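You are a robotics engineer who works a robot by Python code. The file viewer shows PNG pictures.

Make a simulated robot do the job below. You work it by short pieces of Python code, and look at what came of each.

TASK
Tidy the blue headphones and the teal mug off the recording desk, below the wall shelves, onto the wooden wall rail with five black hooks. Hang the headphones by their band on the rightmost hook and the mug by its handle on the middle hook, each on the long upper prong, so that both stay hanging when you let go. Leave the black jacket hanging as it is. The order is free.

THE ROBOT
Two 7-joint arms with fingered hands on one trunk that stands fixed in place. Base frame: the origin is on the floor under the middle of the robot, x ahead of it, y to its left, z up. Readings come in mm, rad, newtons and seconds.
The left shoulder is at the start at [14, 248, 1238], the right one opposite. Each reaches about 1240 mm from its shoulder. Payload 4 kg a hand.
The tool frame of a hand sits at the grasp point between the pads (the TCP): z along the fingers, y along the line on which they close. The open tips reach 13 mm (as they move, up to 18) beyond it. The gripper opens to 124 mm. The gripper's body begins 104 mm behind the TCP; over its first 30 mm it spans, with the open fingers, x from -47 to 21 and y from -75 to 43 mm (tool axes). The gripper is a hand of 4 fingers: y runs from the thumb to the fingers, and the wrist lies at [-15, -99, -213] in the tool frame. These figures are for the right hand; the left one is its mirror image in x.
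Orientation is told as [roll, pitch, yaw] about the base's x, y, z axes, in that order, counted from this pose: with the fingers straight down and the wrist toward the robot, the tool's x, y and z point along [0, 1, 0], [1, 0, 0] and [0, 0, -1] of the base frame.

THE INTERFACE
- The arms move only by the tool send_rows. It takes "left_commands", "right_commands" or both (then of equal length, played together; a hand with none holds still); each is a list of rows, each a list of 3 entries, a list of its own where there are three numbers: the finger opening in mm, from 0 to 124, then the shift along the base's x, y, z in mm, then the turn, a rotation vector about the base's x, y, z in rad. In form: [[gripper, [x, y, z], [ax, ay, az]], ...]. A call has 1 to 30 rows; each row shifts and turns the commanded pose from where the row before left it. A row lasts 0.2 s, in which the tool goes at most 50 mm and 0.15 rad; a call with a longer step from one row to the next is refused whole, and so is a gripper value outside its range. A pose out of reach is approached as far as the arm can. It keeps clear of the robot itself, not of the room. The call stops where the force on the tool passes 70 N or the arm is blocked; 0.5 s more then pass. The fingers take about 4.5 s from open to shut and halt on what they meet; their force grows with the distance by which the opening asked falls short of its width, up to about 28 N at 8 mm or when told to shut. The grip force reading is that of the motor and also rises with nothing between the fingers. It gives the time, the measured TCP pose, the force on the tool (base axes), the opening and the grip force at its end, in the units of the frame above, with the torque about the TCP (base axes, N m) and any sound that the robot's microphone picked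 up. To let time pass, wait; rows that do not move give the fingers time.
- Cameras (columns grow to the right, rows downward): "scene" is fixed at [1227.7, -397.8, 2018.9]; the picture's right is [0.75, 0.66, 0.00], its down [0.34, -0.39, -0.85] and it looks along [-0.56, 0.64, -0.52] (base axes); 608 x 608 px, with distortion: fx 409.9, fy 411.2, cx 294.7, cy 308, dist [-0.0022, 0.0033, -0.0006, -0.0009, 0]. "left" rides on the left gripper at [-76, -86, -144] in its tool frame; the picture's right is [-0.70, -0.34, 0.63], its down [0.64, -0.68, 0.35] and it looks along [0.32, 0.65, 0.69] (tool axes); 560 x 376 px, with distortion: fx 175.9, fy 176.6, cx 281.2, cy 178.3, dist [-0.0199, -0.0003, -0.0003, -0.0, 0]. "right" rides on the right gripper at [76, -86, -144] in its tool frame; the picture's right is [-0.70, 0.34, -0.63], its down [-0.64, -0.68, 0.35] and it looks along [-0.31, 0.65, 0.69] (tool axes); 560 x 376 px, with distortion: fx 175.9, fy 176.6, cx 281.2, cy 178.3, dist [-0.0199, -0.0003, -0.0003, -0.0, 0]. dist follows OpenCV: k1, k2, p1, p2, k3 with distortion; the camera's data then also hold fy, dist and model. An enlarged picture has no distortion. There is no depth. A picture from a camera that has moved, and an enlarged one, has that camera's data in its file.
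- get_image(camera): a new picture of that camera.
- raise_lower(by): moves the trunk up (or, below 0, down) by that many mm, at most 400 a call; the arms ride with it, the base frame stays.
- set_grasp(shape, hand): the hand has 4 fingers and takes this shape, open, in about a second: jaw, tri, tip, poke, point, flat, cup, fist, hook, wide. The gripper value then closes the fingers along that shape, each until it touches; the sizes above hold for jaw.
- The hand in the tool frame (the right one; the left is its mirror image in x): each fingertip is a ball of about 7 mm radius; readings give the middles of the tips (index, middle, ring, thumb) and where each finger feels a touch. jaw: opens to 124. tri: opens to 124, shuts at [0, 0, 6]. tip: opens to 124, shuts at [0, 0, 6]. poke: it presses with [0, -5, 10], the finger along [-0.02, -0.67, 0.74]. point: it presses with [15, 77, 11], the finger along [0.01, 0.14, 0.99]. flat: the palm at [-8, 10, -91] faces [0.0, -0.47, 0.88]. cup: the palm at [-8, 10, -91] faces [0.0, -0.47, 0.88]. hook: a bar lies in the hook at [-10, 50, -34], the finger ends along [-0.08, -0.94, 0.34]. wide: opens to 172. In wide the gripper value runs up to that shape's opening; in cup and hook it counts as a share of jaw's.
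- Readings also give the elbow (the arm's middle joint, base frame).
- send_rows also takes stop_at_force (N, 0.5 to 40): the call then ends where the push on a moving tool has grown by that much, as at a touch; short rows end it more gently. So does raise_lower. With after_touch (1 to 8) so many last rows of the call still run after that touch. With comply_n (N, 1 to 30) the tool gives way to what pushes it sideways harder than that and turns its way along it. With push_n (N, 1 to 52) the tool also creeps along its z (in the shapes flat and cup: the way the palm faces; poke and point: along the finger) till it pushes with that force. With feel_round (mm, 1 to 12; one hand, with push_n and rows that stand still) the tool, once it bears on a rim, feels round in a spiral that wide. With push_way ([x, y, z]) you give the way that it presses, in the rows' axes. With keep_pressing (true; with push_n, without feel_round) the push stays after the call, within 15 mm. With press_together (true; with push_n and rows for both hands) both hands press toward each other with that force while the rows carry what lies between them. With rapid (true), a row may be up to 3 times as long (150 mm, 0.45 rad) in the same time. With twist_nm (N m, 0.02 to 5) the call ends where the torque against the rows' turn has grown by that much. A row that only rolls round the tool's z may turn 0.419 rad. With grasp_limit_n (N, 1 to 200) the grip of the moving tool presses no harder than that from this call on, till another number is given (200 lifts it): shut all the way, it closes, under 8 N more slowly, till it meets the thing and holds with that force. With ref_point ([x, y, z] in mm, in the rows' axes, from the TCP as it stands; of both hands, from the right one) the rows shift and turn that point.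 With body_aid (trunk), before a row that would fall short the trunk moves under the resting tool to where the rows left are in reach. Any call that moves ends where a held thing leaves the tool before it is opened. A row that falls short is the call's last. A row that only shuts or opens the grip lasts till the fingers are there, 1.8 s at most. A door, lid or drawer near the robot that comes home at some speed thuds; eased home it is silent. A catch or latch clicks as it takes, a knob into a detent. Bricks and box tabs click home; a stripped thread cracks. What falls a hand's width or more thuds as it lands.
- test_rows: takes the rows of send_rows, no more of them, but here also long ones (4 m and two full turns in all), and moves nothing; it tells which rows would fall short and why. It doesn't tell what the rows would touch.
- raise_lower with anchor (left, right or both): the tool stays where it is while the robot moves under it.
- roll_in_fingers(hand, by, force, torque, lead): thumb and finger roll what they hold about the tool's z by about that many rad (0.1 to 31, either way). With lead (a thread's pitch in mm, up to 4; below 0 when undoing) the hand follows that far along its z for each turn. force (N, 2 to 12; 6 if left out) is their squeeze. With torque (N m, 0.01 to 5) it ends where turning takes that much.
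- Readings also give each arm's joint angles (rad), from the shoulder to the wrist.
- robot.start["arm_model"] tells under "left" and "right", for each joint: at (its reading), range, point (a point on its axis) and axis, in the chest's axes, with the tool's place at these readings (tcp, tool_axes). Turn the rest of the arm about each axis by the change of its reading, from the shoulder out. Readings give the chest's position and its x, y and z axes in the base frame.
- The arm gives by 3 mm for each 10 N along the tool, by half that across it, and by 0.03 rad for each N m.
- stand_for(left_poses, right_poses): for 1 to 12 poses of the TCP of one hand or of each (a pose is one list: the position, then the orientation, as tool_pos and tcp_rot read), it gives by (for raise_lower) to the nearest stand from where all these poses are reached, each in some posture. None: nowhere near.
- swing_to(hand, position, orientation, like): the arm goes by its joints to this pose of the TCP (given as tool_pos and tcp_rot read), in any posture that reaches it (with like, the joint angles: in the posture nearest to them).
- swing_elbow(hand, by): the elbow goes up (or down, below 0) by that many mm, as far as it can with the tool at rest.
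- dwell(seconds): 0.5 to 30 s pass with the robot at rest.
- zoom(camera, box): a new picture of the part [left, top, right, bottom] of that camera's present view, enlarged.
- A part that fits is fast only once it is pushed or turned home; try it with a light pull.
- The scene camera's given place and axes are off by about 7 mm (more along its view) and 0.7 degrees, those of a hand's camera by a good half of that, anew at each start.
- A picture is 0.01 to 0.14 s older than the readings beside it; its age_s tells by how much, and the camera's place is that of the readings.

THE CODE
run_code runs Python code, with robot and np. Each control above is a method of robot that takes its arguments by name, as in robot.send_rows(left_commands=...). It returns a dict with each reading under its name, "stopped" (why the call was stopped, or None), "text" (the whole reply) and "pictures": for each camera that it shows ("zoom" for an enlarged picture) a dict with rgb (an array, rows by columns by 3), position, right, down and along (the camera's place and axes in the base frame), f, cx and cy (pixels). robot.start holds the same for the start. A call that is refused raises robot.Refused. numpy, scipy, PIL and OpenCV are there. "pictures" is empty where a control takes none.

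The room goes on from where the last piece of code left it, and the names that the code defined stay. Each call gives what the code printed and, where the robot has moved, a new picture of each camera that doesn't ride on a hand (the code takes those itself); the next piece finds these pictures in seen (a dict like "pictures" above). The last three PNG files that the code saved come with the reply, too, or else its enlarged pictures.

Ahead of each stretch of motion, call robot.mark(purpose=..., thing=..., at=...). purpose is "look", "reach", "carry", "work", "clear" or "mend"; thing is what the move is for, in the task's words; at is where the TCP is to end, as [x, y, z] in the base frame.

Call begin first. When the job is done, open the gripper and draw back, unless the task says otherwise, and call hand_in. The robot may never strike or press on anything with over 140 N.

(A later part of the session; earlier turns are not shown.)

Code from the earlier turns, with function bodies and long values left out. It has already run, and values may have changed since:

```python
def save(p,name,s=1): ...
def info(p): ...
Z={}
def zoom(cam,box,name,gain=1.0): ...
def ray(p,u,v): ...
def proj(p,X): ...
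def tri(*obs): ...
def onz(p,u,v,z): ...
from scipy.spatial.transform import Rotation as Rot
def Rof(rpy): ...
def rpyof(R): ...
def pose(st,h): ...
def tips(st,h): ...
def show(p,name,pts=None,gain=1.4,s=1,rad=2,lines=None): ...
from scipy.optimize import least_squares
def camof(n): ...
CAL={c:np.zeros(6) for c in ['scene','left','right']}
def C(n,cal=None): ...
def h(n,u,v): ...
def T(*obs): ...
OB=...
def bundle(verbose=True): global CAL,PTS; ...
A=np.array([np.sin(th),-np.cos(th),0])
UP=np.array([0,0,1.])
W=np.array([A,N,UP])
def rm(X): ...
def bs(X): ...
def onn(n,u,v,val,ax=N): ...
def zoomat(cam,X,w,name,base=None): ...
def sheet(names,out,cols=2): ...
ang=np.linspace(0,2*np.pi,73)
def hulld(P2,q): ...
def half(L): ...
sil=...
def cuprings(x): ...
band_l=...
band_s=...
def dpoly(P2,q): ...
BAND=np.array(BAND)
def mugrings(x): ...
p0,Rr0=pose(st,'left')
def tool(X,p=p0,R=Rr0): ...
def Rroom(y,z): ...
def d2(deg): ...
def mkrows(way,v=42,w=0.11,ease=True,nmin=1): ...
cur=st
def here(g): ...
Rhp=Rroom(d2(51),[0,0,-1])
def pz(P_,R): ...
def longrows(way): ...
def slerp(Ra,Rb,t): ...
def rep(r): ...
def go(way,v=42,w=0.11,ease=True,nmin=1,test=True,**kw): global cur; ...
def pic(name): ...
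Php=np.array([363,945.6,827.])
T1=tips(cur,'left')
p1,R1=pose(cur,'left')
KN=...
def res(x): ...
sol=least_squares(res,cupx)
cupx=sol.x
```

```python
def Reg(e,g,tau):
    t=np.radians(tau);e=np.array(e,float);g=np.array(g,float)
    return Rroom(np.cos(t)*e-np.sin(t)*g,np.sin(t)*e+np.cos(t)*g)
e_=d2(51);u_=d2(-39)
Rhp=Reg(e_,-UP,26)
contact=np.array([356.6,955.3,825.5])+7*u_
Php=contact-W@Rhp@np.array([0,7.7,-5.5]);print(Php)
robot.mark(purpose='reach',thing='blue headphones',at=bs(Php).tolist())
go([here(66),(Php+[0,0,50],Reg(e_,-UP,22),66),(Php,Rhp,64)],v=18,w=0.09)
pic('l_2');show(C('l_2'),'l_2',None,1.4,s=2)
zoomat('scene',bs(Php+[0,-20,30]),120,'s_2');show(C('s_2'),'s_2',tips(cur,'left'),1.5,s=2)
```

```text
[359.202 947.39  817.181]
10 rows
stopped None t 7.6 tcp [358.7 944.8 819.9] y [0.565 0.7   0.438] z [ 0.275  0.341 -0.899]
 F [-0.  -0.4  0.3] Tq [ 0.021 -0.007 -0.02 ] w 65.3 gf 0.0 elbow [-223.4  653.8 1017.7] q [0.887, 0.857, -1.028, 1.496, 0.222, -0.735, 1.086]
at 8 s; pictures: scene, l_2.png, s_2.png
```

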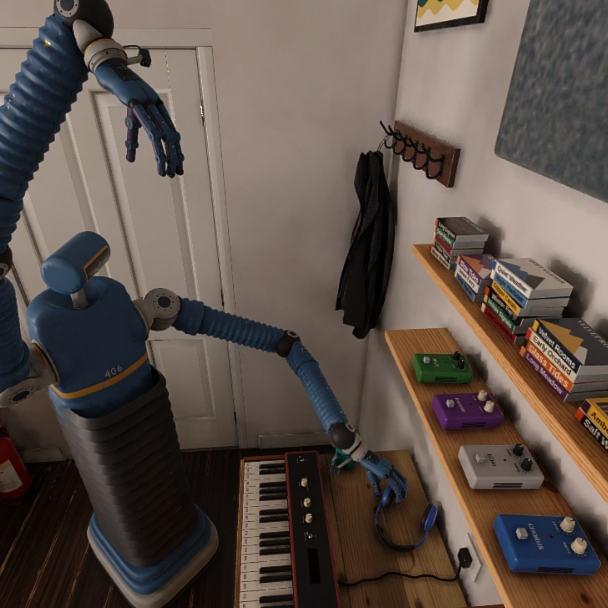

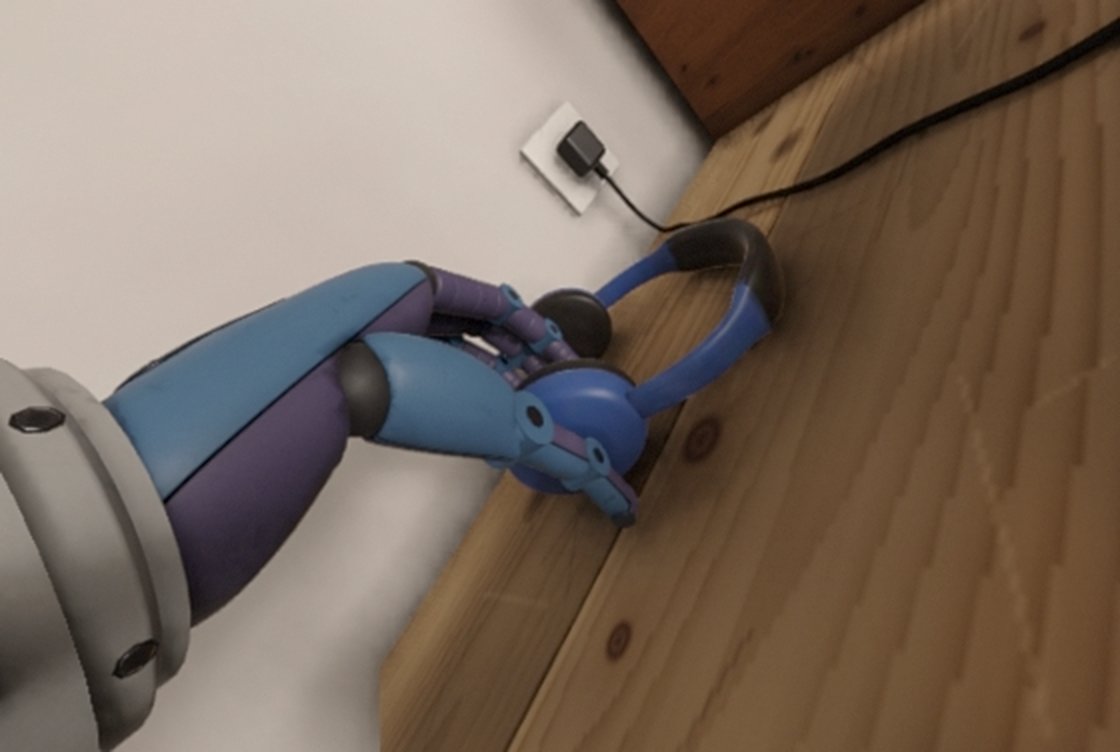

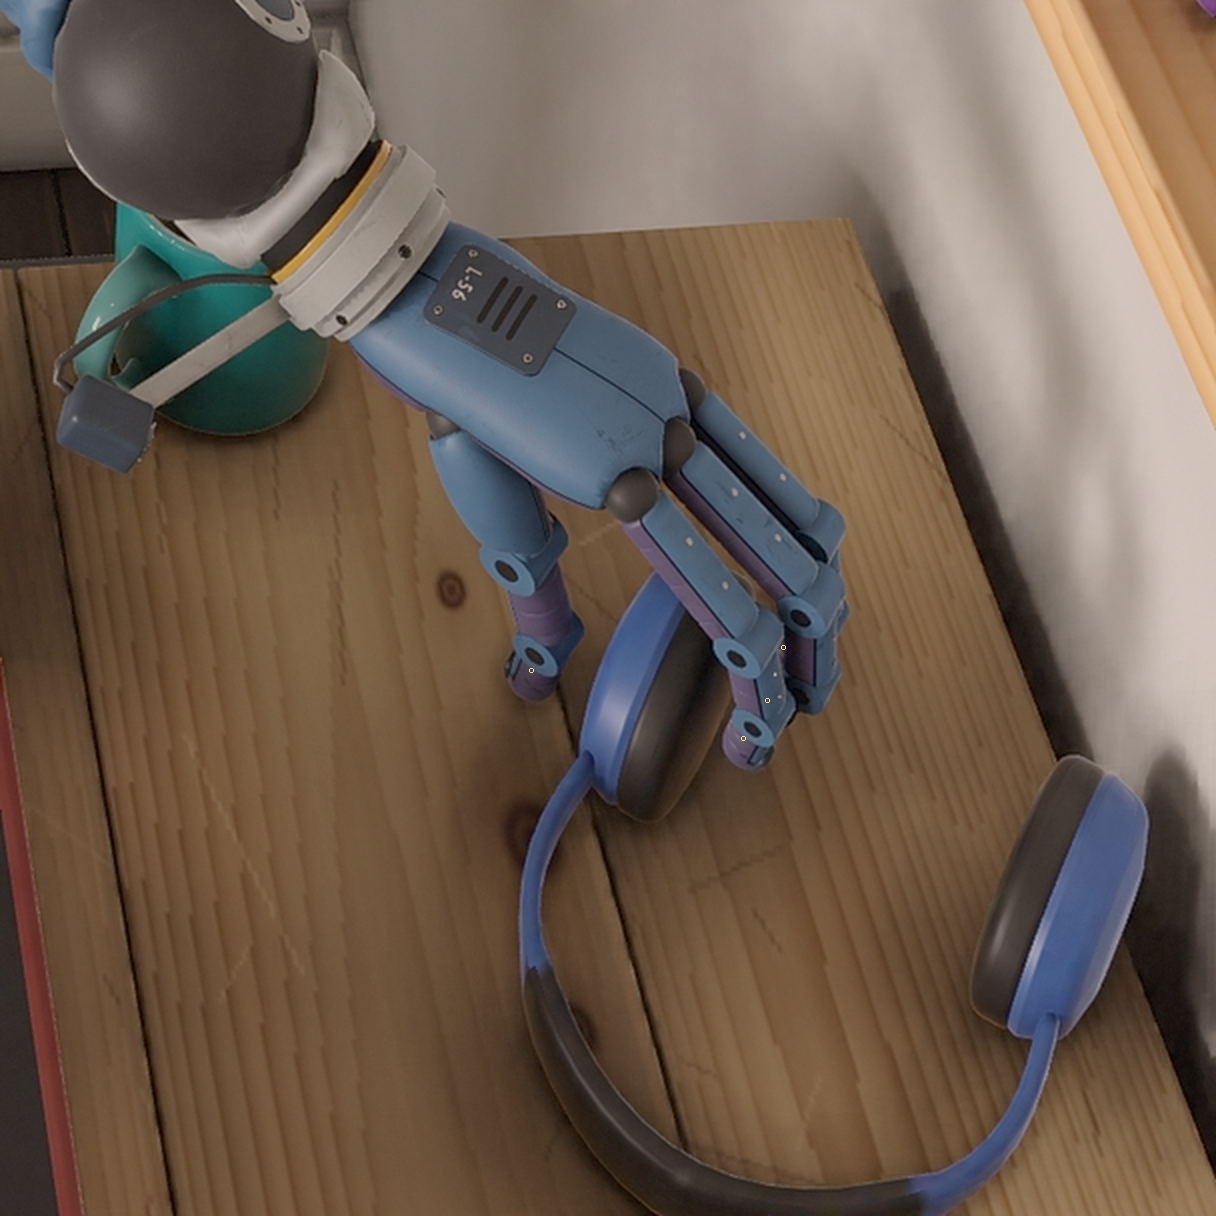

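```python
st2=cur
OB['knot']+=[h('l_2',619,640)];OB['sock']+=[h('l_2',568,101)];OB['knot3']+=[h('l_2',702,440)]
cur=robot.send_rows(left_commands=[[54,bs([.7,1.5,-2]).tolist(),[0,0,0]],[0,[0,0,0],[0,0,0]],[0,[0,0,0],[0,0,0]]])
rep(cur);print(cur['left_fingertips'])
pic('l_3');show(C('l_3'),'l_3',None,1.4,s=2)
zoomat('scene',bs(Php+[0,-20,30]),120,'s_3');show(C('s_3'),'s_3',tips(cur,'left'),1.5,s=2)
```

```text
stopped None t 9.5 tcp [358.9 945.9 818.2] y [0.566 0.701 0.435] z [ 0.272  0.339 -0.9  ]
 F [ 0.8 -0.3  0.4] Tq [-0.085  0.099  0.01 ] w 36.2 gf 28.2 elbow [-220.5  654.  1016.7] q [0.887, 0.855, -1.028, 1.491, 0.225, -0.733, 1.082]
  left_touch [[-7.8, 20.5, 2.3], [8.5, 20.5, 2.7], [26.0, 21.2, -2.0], [0.2, -15.7, 4.6]]
[[-8.0, 24.3, 4.6], [8.6, 25.1, 5.2], [25.7, 27.4, -0.4], [0.1, -22.6, 8.8]]
at 10 s; pictures: scene, l_3.png, s_3.png
```

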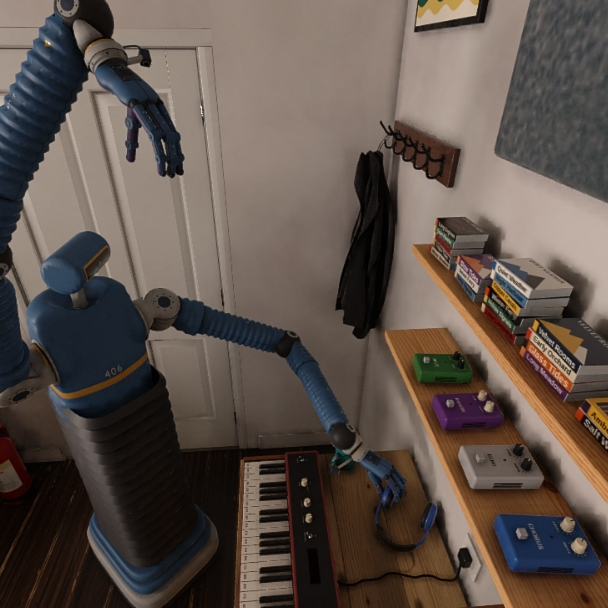

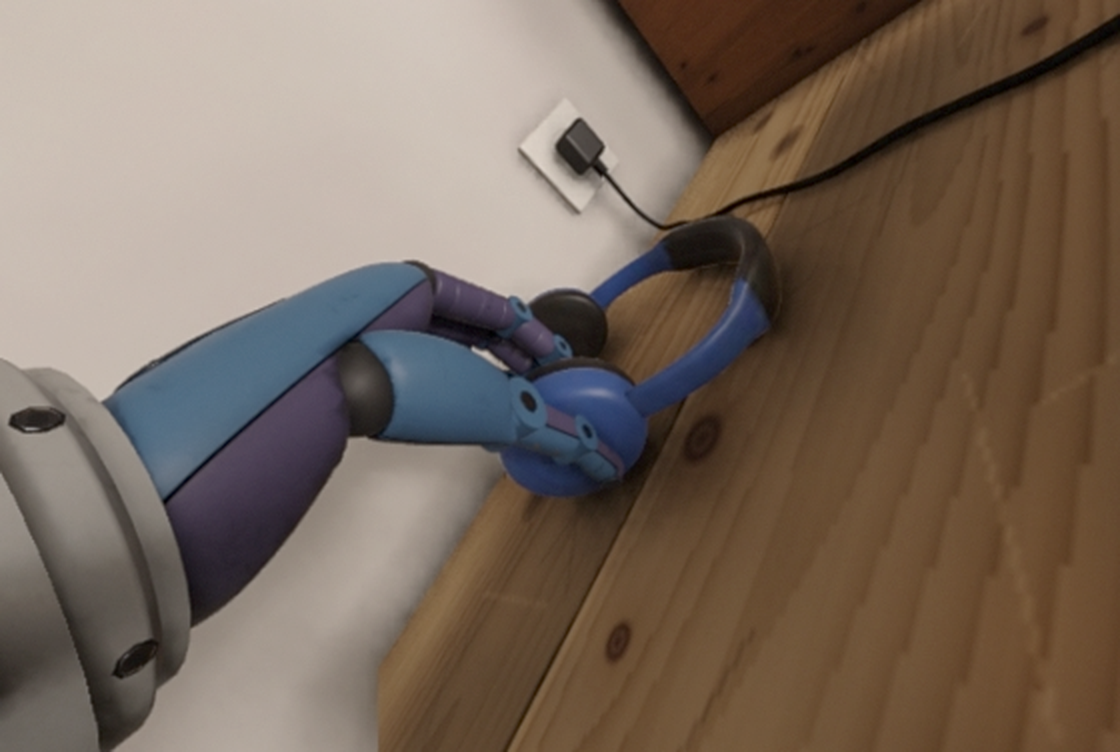

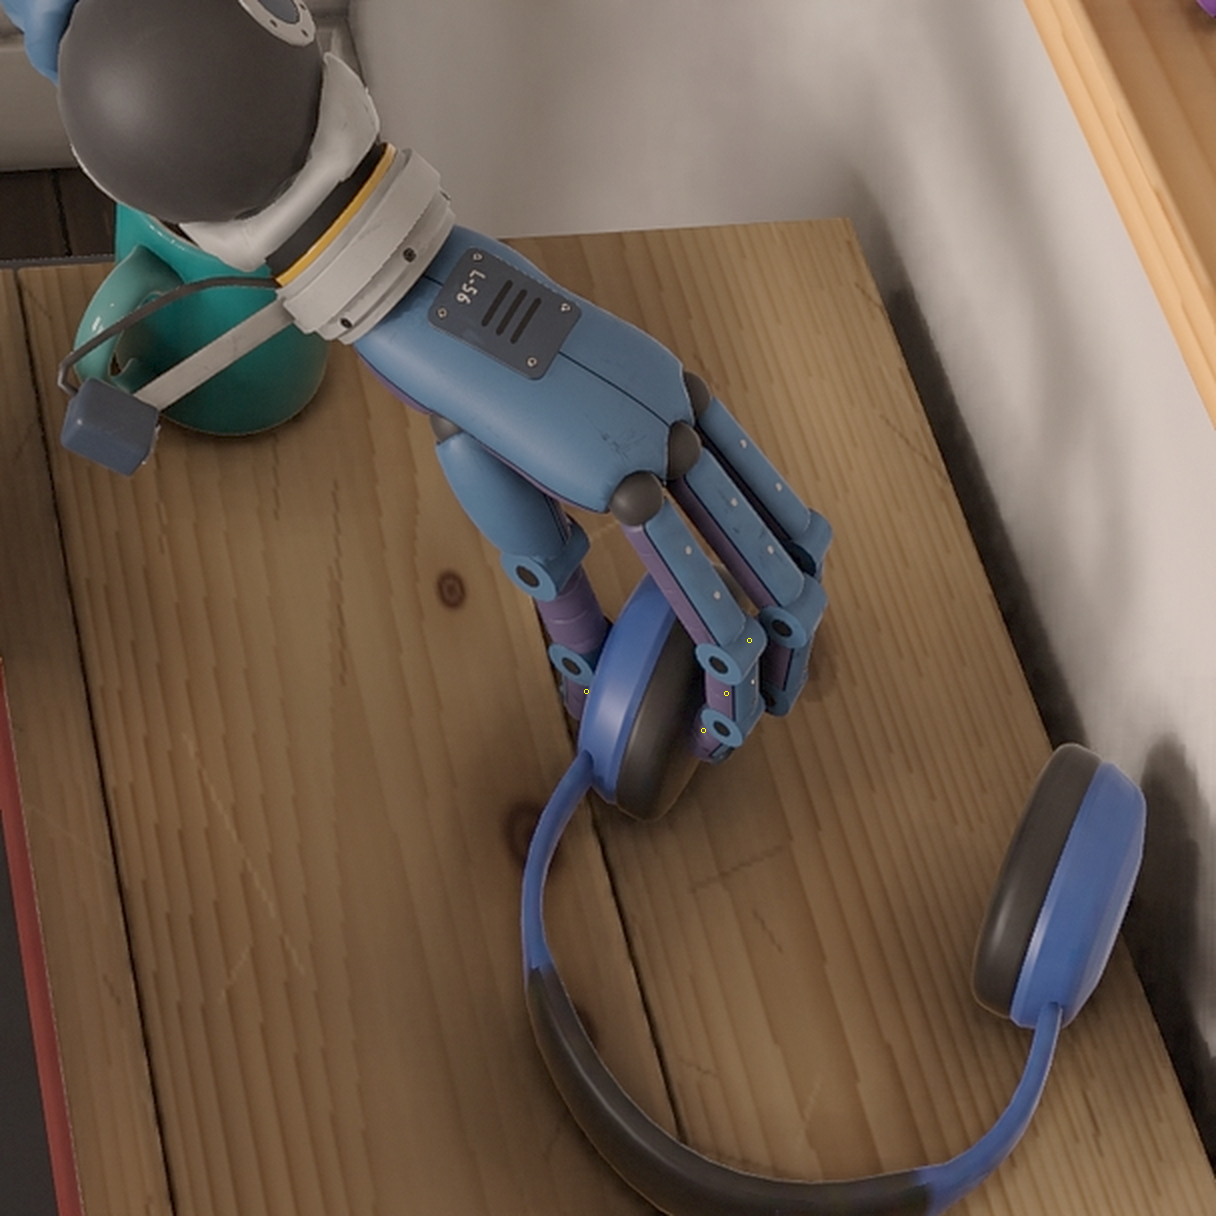

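```python
bundle(False)
BAND=[]
for uv in band_l:
    zs=np.arange(785,825,.5);ds=[dpoly(band_s,proj(C('hp'),onn('l_hp',*uv,z,UP))[0]) for z in zs];z=zs[np.argmin(ds)]
    BAND.append(rm(onn('l_hp',*uv,z,UP)))
BAND=np.array(BAND)
cL=cupx[:3];cR=rm(T(('l_hp',176,141),('hp',464,315),('r_desk',343,106))[0]);mid=(cL+cR)/2
ee=(cR-cL)/np.linalg.norm(cR-cL)
sB=(BAND-mid)@np.array([ee[1],-ee[0],0]);BAND[:,2]=815-sB*(815-797)/133
BAND=np.array([rm(onn('l_hp',*uv,z,UP)) for uv,z in zip(band_l,BAND[:,2])])
eB=(BAND-mid)@ee;apex=np.array([np.interp(0,eB[2:10],BAND[2:10,i]) for i in range(3)])
uu=(apex-mid)/np.linalg.norm(apex-mid);gg=np.cross(ee,uu);print(cL,cR,apex,ee,uu,gg,np.linalg.norm(apex-mid))
p3,R3=pose(cur,'left')
HPt=dict(band=tool(bs(BAND),p3,R3),cL=tool(bs(cL),p3,R3),cR=tool(bs(cR),p3,R3),apex=tool(bs(apex),p3,R3))
Fhp=R3.T@W.T@np.array([ee,uu,gg]).T  # e,u,g in tool
def hp_pose(apx,pitch,yaw):
    t=np.radians(pitch);y=np.radians(yaw)
    u=np.array([0,np.sin(t),np.cos(t)]);g0=np.array([0,np.cos(t),-np.sin(t)]);e0=np.array([-1.,0,0])
    e=np.cos(y)*e0+np.sin(y)*g0;g=np.cross(e,u)
    R=Rot.from_matrix(W.T@np.array([e,u,g]).T@Fhp.T).as_matrix()
    return np.array(apx)-W@R@HPt['apex'],R
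def parts(P_,R): return {k:(P_+W@R@np.array(v)).round() for k,v in dict(tcp=[0,0,0],wrist=[15,-99,-213],cam=[-76,-86,-144],cL=HPt['cL'],cR=HPt['cR'],apex=HPt['apex']).items()}
Pf,Rf=hp_pose([7,1056,1790],11,11);print(parts(Pf,Rf))
Ppre,Rpre=hp_pose([7,965,1848],11,11)
way=[here(0),([350,925,930],R3,0),([210,810,1200],slerp(R3,Rf,.45),0),([90,830,1560],slerp(R3,Rf,.9),0),(Ppre,Rpre,0),(Pf+[0,-20,45],Rf,0),(Pf,Rf,0)]
for x in way: print(parts(np.array(x[0]),x[1]))
print(robot.test_rows(left_commands=longrows(way))['text'])
show(C('l_2'),'l_2',None,1.4,s=2,lines=[bs(x) for x in cuprings(cupx)[::2]]+[bs(BAND)])
```

```text
[356.623 955.344 815.44 ] [ 436.  1055.8  814.5] [501.198 922.524 796.864] [ 0.62   0.785 -0.007] [ 0.777 -0.615 -0.134] [-0.11   0.077 -0.991] 135.00382110455178
{'tcp': array([  75., 1015., 1668.]), 'wrist': array([ 227.,  835., 1666.]), 'cam': array([ 195.,  903., 1752.]), 'cL': array([  70., 1018., 1660.]), 'cR': array([ -56., 1042., 1655.]), 'apex': array([   7., 1056., 1790.])}
{'tcp': array([359., 946., 818.]), 'wrist': array([233., 814., 967.]), 'cam': array([330., 789., 910.]), 'cL': array([357., 955., 815.]), 'cR': array([ 436., 1056.,  815.]), 'apex': array([501., 923., 797.])}
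{'tcp': array([350., 925., 930.]), 'wrist': array([ 224.,  793., 1079.]), 'cam': array([ 321.,  768., 1022.]), 'cL': array([348., 934., 927.]), 'cR': array([ 427., 1035.,  926.]), 'apex': array([492., 902., 909.])}
{'tcp': array([ 210.,  810., 1200.]), 'wrist': array([ 159.,  581., 1222.]), 'cam': array([ 255.,  639., 1250.]), 'cL': array([ 204.,  817., 1196.]), 'cR': array([ 176.,  931., 1248.]), 'apex': array([ 309.,  875., 1285.])}
{'tcp': array([  90.,  830., 1560.]), 'wrist': array([ 210.,  628., 1547.]), 'cam': array([ 204.,  704., 1632.]), 'cL': array([  84.,  834., 1553.]), 'cR': array([ -35.,  878., 1567.]), 'apex': array([  51.,  887., 1688.])}
{'tcp': array([  75.,  924., 1726.]), 'wrist': array([ 227.,  744., 1724.]), 'cam': array([ 195.,  812., 1810.]), 'cL': array([  70.,  927., 1718.]), 'cR': array([ -56.,  951., 1713.]), 'apex': array([   7.,  965., 1848.])}
{'tcp': array([  75.,  995., 1713.]), 'wrist': array([ 227.,  815., 1711.]), 'cam': array([ 195.,  883., 1797.]), 'cL': array([  70.,  998., 1705.]), 'cR': array([ -56., 1022., 1700.]), 'apex': array([   7., 1036., 1835.])}
{'tcp': array([  75., 1015., 1668.]), 'wrist': array([ 227.,  835., 1666.]), 'cam': array([ 195.,  903., 1752.]), 'cL': array([  70., 1018., 1660.]), 'cR': array([ -56., 1042., 1655.]), 'apex': array([   7., 1056., 1790.])}
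every row is in reach
left fingertips at the last pose, as now bent (base frame): [[752.0, 683.0, 1675.0], [751.0, 683.0, 1659.0], [746.0, 679.0, 1642.0], [795.0, 663.0, 1668.0]]
at 10 s; pictures: scene, l_2.png
```

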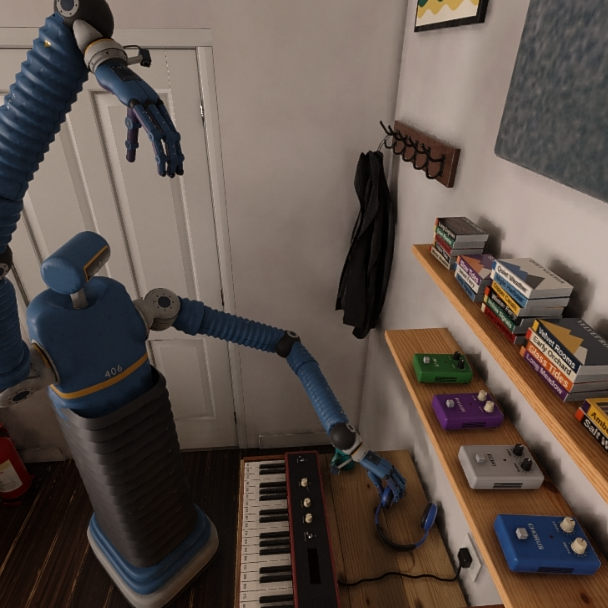

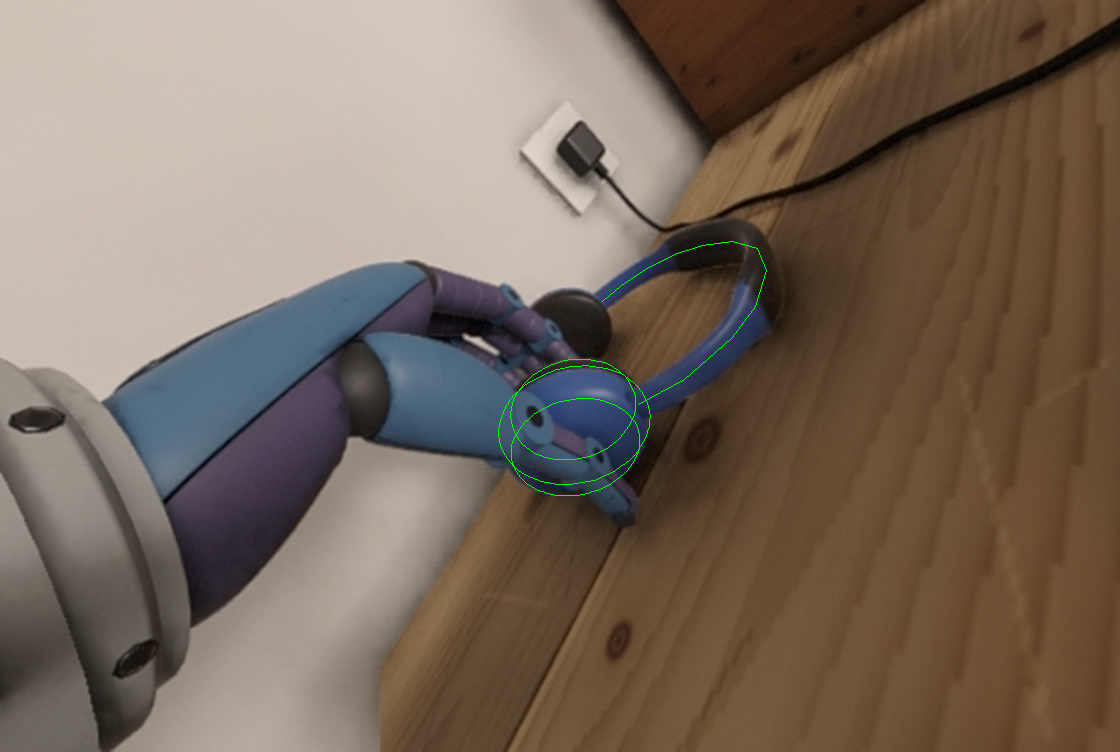

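```python
robot.mark(purpose='carry',thing='blue headphones',at=bs(Pf).tolist())
go([here(0),([357,938,870],R3,0),([345,915,935],R3,0)],v=28)
print(cur['left_fingertips'])
def hplines(r):
    p,R=pose(r,'left');L=[HPt['band']]
    for c in ['cL','cR']: L.append(HPt[c]+np.outer(np.cos(ang),Fhp[:,1])*42+np.outer(np.sin(ang),Fhp[:,2])*38)
    return [p+x@R.T for x in L]
pic('l_4');show(C('l_4'),'l_4',None,1.4,s=2,lines=hplines(cur))
zoomat('scene',pose(cur,'left')[0]+bs([40,20,0]),130,'s_4');show(C('s_4'),'s_4',None,1.5,lines=hplines(cur))
```

```text
7 rows
stopped None t 11.6 tcp [344.4 915.8 935.2] y [0.565 0.702 0.433] z [ 0.27   0.339 -0.901]
 F [ 0.5 -0.2 -1.4] Tq [-0.12   0.092  0.03 ] w 35.4 gf 27.9 elbow [-251.1  671.8 1067. ] q [0.986, 0.946, -1.023, 1.684, 0.363, -0.897, 1.031]
  left_touch [[-6.9, 20.1, 4.1], [9.1, 19.9, 2.6], [26.3, 20.6, -2.7], [1.1, -15.6, 6.5]]
[[-6.8, 24.2, 5.5], [9.4, 23.4, 5.6], [25.8, 26.1, 0.1], [1.2, -22.2, 9.5]]
at 12 s; pictures: scene, l_4.png, s_4.png
```

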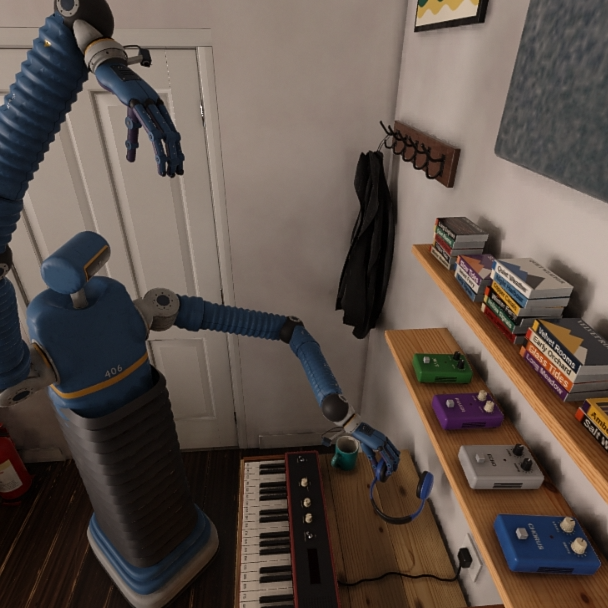

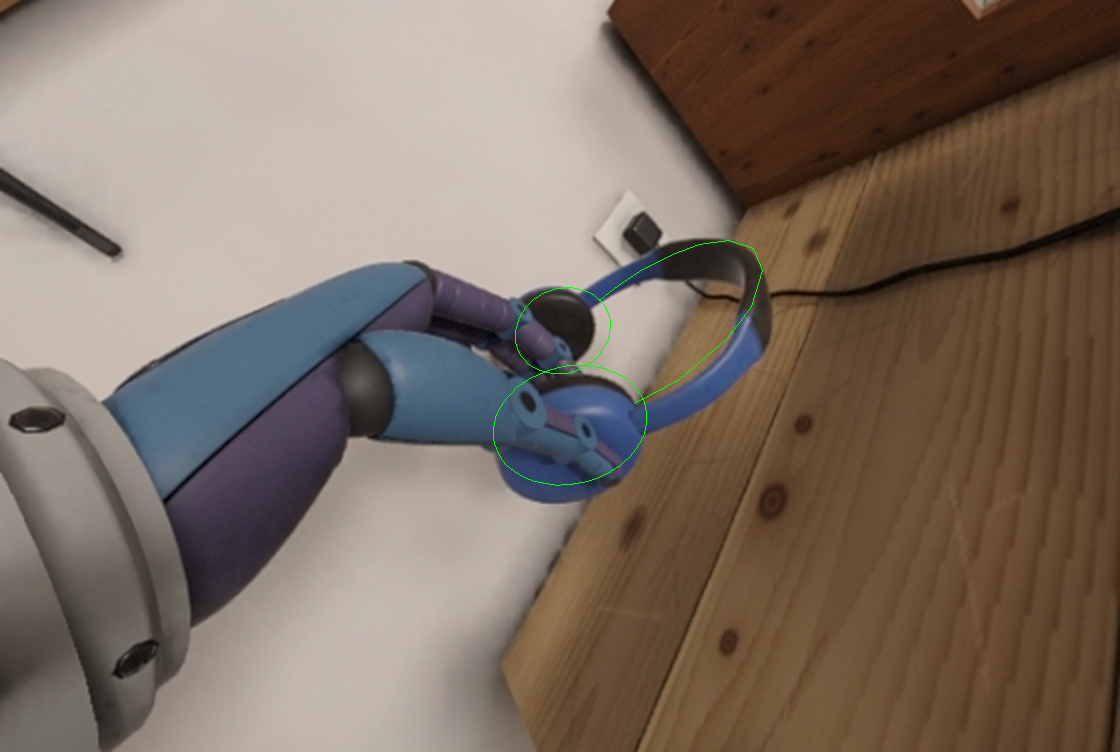

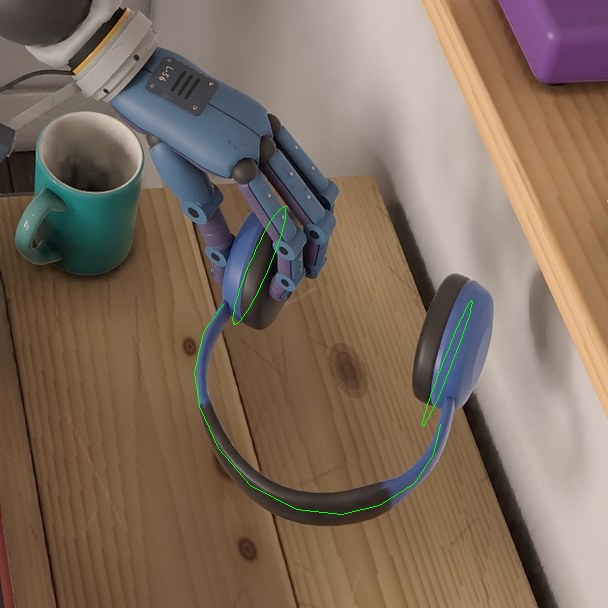

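```python
BOX=dict(desk=([150,450,740],[2000,1085,779]),kb=([185,460,779],[760,740,868]),sh1=([200,905,1325],[2000,1100,1425]),sh2=([200,948,1590],[2000,1100,1625]),books=([235,955,1620],[2000,1100,1740]),
 wall=([-2000,1099,0],[3000,1200,3000]),rail=([-490,1081,1719],[62,1100,1820]),jacket=([-560,885,880],[-330,1100,1725]),rack=([730,700,779],[2000,1100,1200]))
def dbox(P_,b):
    q=np.maximum(np.array(b[0])-P_,P_-np.array(b[1]));return np.linalg.norm(np.maximum(q,0),axis=-1)+np.minimum(q.max(-1),0)
HANDS=np.array([[15,-99,-213,48],[15,-60,-163,42],[-76,-90,-150,25],[12,-15,-125,35],[12,25,-100,35],[0,62,-45,18],[30,62,-50,18],[-8,45,5,10],[26,45,0,10],[0,-45,5,10]],float)
def clear(way,extra=None,**kw):
    rows,Pk,Rk=mkrows(way,**kw);S=HANDS if extra is None else np.vstack([HANDS,extra]);out={}
    Q=np.array([(p+S[:,:3]@R.T)@W.T for p,R in zip(Pk,Rk.as_matrix())])
    for k,b in BOX.items():
        d=dbox(Q,b)-S[:,3];i=np.unravel_index(d.argmin(),d.shape);out[k]=(int(d.min()),int(i[0]),int(i[1]))
    print(len(rows),out);return min(v[0] for v in out.values())
HPS=np.vstack([np.c_[HPt['band'],np.full(12,16)],np.r_[HPt['cL'],44],np.r_[HPt['cR'],44]])
Ppre,Rpre=hp_pose([7,945,1848],8,11)
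way=[here(0),([270,800,1060],slerp(R3,Rpre,.4),0),([130,760,1330],slerp(R3,Rpre,.8),0),([82,810,1620],slerp(R3,Rpre,.97),0),(Ppre,Rpre,0)]
if clear(way,HPS)>15:
    go(way,v=40,w=.1)
    pic('l_5');show(C('l_5'),'l_5',None,1.4,s=2,lines=hplines(cur))
    zoomat('scene',bs([7,990,1780]),150,'s_5');show(C('s_5'),'s_5',None,1.5,s=2,lines=hplines(cur))
```

```text
31 {'desk': (108, 0, 23), 'kb': (101, 5, 9), 'sh1': (16, 15, 18), 'sh2': (112, 29, 9), 'books': (111, 31, 9), 'wall': (29, 0, 23), 'rail': (98, 31, 23), 'jacket': (230, 31, 23), 'rack': (209, 0, 17)}
33 rows
stopped None t 19.7 tcp [  75.8  911.  1725. ] y [-0.963 -0.271 -0.01 ] z [-0.271  0.963 -0.009]
 F [ 0.6 -0.5 -2.2] Tq [-0.036 -0.12   0.03 ] w 30.5 gf 27.8 elbow [ 112.2  623.6 1263.2] q [1.562, 0.229, -0.086, 1.372, -1.459, -1.649, 1.813]
  left_touch [[-8.0, 21.7, 3.8], [10.1, 20.6, 4.0], [25.9, 20.4, -1.2], [0.3, -13.2, 1.0]]
at 20 s; pictures: scene, l_5.png, s_5.png
```

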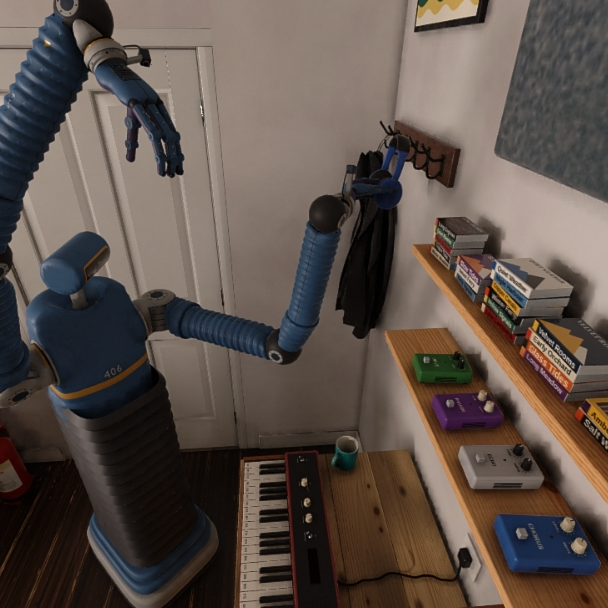

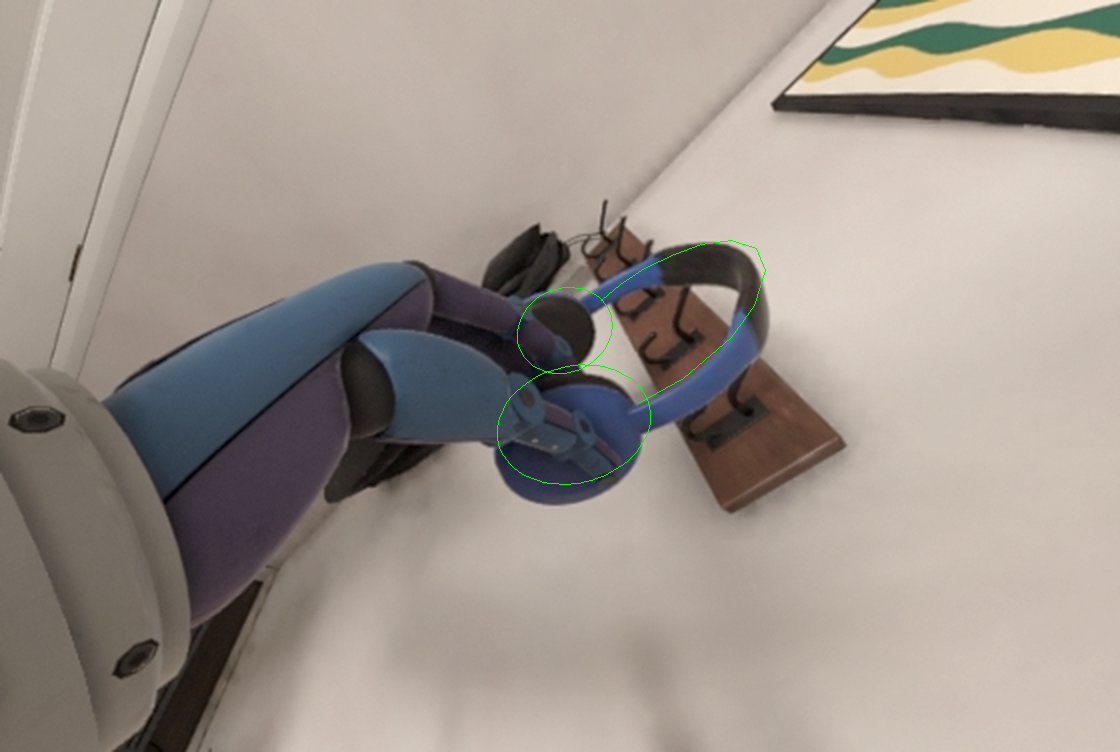

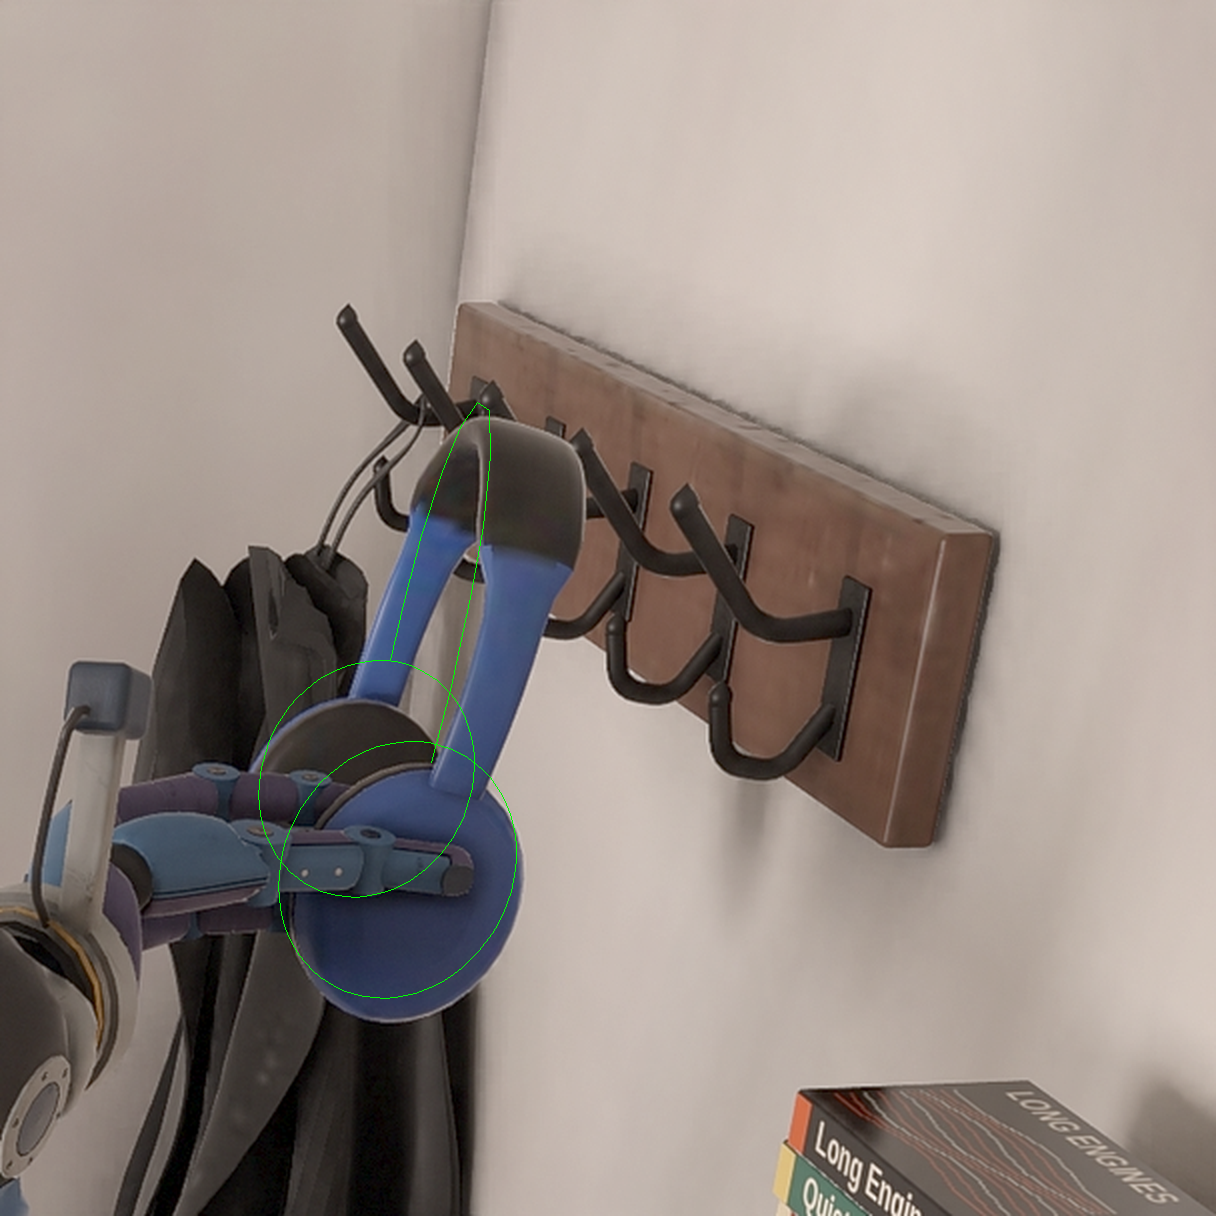

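```python
st5=cur
zoom('left',[280,90,400,171],'l_5a');show(C('l_5a'),'l_5a',None,1.9,s=2)
zoom('left',[290,160,440,261],'l_5b');show(C('l_5b'),'l_5b',None,1.9,s=2)
zoom('left',[240,105,430,233],'l_5c');show(C('l_5c'),'l_5c',None,1.9,s=2)
```

```text
at 20 s; pictures: l_5a.png, l_5b.png, l_5c.png
```

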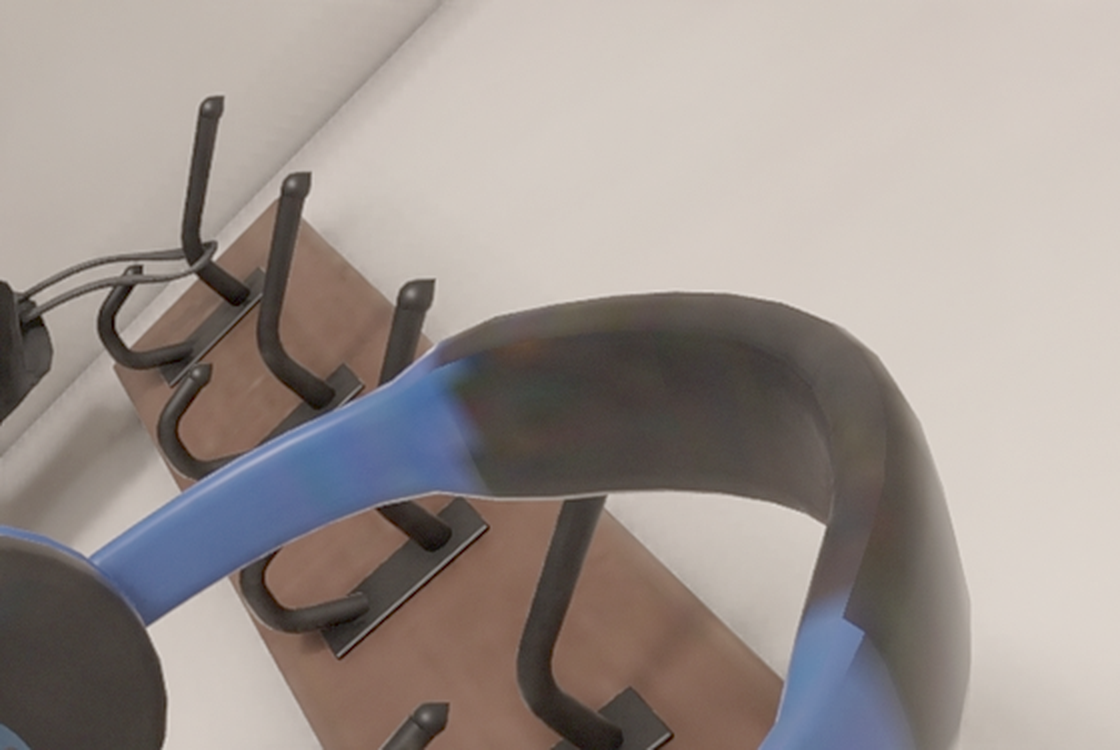

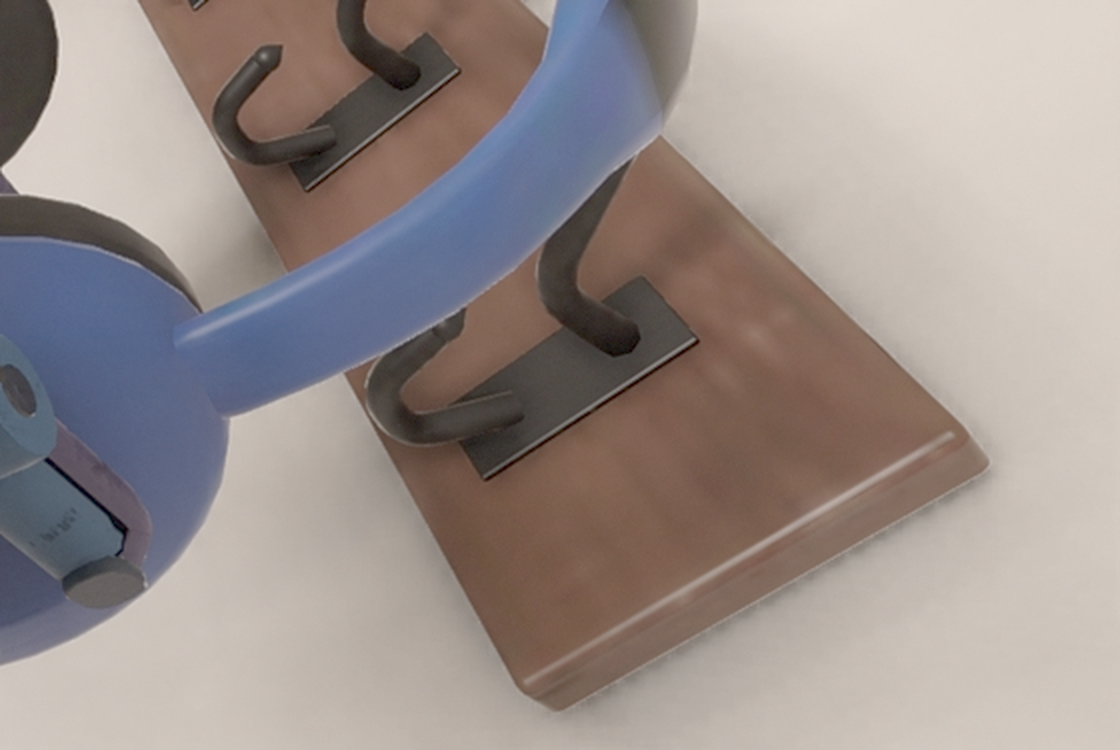

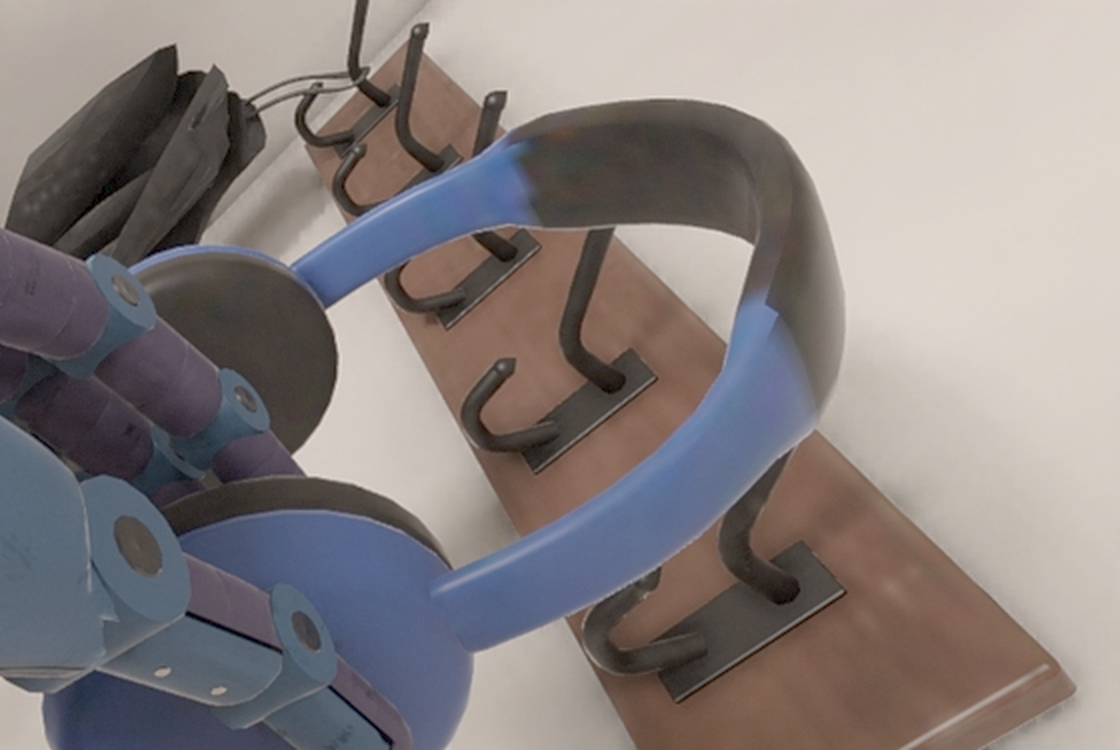

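```python
OB['p5tr']=[h('l_5b',697,339),h('s_rail',1004,622)];OB['p5br']=[h('l_5b',484,478),h('s_rail',950,926)];OB['p5tl']=[h('l_5b',642,275),h('s_rail',960,600)]
OB['p4tr']=[h('l_5b',459,68),h('s_rail',797,510)];OB['p4tl']=[h('l_5b',426,32),h('s_rail',759,492)]
OB['p3tr']=[h('l_5a',487,526),h('s_rail',619,415)];OB['p3br']=[h('l_5a',338,656),h('s_rail',580,681)]
OB['t1']=[h('l_5a',210,108),h('s_rail',84,147)];OB['t2']=[h('l_5a',295,186),h('s_rail',202,209)];OB['t3']=[h('l_5a',415,297),h('s_rail',338,286)]
OB['lt4']=[h('l_5b',264,59),h('s_rail',559,690)];OB['rbr']=[h('l_5b',562,712),h('s_5',932,846)];OB['rtr']=[h('l_5b',991,464),h('s_5',993,533)]
OB['iD5']=[h('l_5c',245,398),h('s_5',313,777)];OB['iP5']=[h('l_5c',124,287),h('s_5',216,771)];OB['tIP5']=[h('l_5c',305,630),h('s_5',370,833)]
bundle(False);print(CAL)
p5,R5=pose(cur,'left')
for k in ['p5tr','p5br','p5tl','p4tr','p4tl','p3tr','p3br','t1','t2','t3','lt4','rbr','rtr','sock','knot','ledG','ledB']: print(k,rm(PTS[k]),T(*OB[k])[1])
for k in ['iD5','iP5','tIP5']: print(k,tool(PTS[k],p5,R5),T(*OB[k])[1])
HQ=dict(jL=[h('l_5c',452,612),h('s_5',456,794)],jR=[h('l_5c',312,285),h('s_5',376,698)],padLn=[h('l_5c',772,308),h('s_5',490,546)],padLf=[h('l_5c',817,420),h('s_5',574,568)],padRn=[h('l_5c',512,140),h('s_5',415,503)],padRf=[h('l_5c',540,227),h('s_5',477,537)])
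for k,v in HQ.items(): X,e=T(*v);print(k,rm(X),e)
```

```text
{'scene': array([  1.763, -11.039,   5.049,  -0.004,   0.006,   0.003]), 'left': array([ 1.15 ,  4.002,  3.736, -0.013,  0.001, -0.   ]), 'right': array([ 4.866, -2.341,  7.671, -0.001, -0.002,  0.   ])}
p5tr [  21.5 1078.  1794.2] [0.1, 0.1]
p5br [  21.3 1078.5 1738.2] [0.1, 0.1]
p5tl [   1.2 1077.4 1794.3] [0.0, 0.0]
p4tr [ -89.4 1078.7 1794.1] [0.1, 0.1]
p4tl [-109.2 1077.9 1793.9] [0.0, 0.0]
p3tr [-199.2 1078.7 1793.7] [0.1, 0.1]
p3br [-199.  1078.6 1737.9] [0.4, 0.4]
t1 [-430.8 1015.6 1818.9] [0.3, 0.3]
t2 [-322.3 1016.  1819.3] [0.0, 0.0]
t3 [-209.8 1015.2 1819.3] [0.1, 0.1]
lt4 [-100.2 1038.4 1756.7] [0.3, 0.3]
rbr [  65.8 1096.6 1721.5] [0.6, 0.6]
rtr [  64.9 1096.4 1819.2] [0.2, 0.2]
sock [ 643.8 1095.3  938.3] [1.7, 0.3, 1.2, 1.3]
knot [293.9 903.7 779.5] [0.6, 0.6, 0.5, 0.5, 0.0, 0.5, 0.8, 0.5]
ledG [ 401.9 1005.6 1399.3] [0.1, 0.4, 0.4]
ledB [ 820.9 1006.4 1398.6] [0.0, 0.2, 0.3]
iD5 [-15.3  41.7  -8. ] [0.2, 0.2]
iP5 [-17.8  51.2 -39.4] [0.0, 0.0]
tIP5 [-10.6 -11.5 -17.1] [0.2, 0.2]
jL [  77.7  928.9 1745.1] [0.9, 0.9]
jR [ -67.4  941.3 1741. ] [0.3, 0.3]
padLn [  62.   934.4 1817.7] [0.4, 0.4]
padLf [  64.   961.7 1811.5] [0.9, 0.9]
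padRn [ -54.1  943.7 1809.2] [0.3, 0.3]
padRf [ -44.2  963.9 1799.6] [0.2, 0.2]
at 20 s; pictures: none, as the robot has not moved
```

```python
print(rm(onn(*h('s_5',515,421),0,A)))
e5=np.array([-.995,.085,-.045]);e5/=np.linalg.norm(e5);u5=np.array([0,.225,.974]);u5-=e5*(u5@e5);u5/=np.linalg.norm(u5);g5=np.cross(e5,u5)
Fnew=R5.T@W.T@np.array([e5,u5,g5]).T
jm=(HPt['band'][0]+HPt['band'][-1])/2;jn=tool(bs([2.5,935.3,1743]),p5,R5)
HP0=dict(HPt);F0=Fhp
HPt={k:(v-jm)@F0@Fnew.T+jn for k,v in HP0.items()};Fhp=Fnew
print(parts(*here(0)[:2]))
way=[here(0)]+[hp_pose(x,pt,5)+(0,) for x,pt in [([9,990,1848],11),([11,1030,1847],9),([11,1053,1825],7.5),([11,1060,1803],7)]]
clear(way,HPS,v=14)
Pf,Rf=hp_pose([11,1060,1791],7,5)
robot.mark(purpose='carry',thing='blue headphones',at=bs(Pf).tolist())
go(way,v=14,w=.05)
zoom('left',[240,105,430,233],'l_6');show(C('l_6'),'l_6',None,1.9,s=2,lines=hplines(cur))
zoomat('scene',bs([7,1040,1750]),120,'s_6');show(C('s_6'),'s_6',None,1.7,s=2,lines=hplines(cur))
```

```text
[  -0.   957.7 1844.2]
{'tcp': array([  76.,  911., 1725.]), 'wrist': array([ 229.,  733., 1713.]), 'cam': array([ 197.,  796., 1803.]), 'cL': array([  68.,  921., 1708.]), 'cR': array([ -60.,  932., 1702.]), 'apex': array([   1.,  957., 1836.])}
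13 {'desk': (823, 13, 0), 'kb': (742, 13, 0), 'sh1': (183, 13, 0), 'sh2': (26, 13, 1), 'books': (35, 13, 2), 'wall': (1, 13, 23), 'rail': (-5, 10, 23), 'jacket': (230, 0, 23), 'rack': (620, 13, 0)}
13 rows
stopped None t 23.4 tcp [  82.5 1025.2 1685.4] y [-0.962 -0.273 -0.019] z [-0.273  0.957  0.097]
 F [ 0.1  0.2 -2.3] Tq [-0.021 -0.148  0.02 ] w 31.3 gf 27.7 elbow [  87.   640.6 1244.2] q [1.529, 0.293, -0.07, 1.169, -1.431, -1.52, 2.115]
  left_touch [[-8.0, 21.6, 3.5], [9.2, 20.0, 3.9], [25.9, 21.0, -1.2], [-0.4, -13.3, 0.5]]
at 23 s; pictures: scene, l_6.png, s_6.png
```

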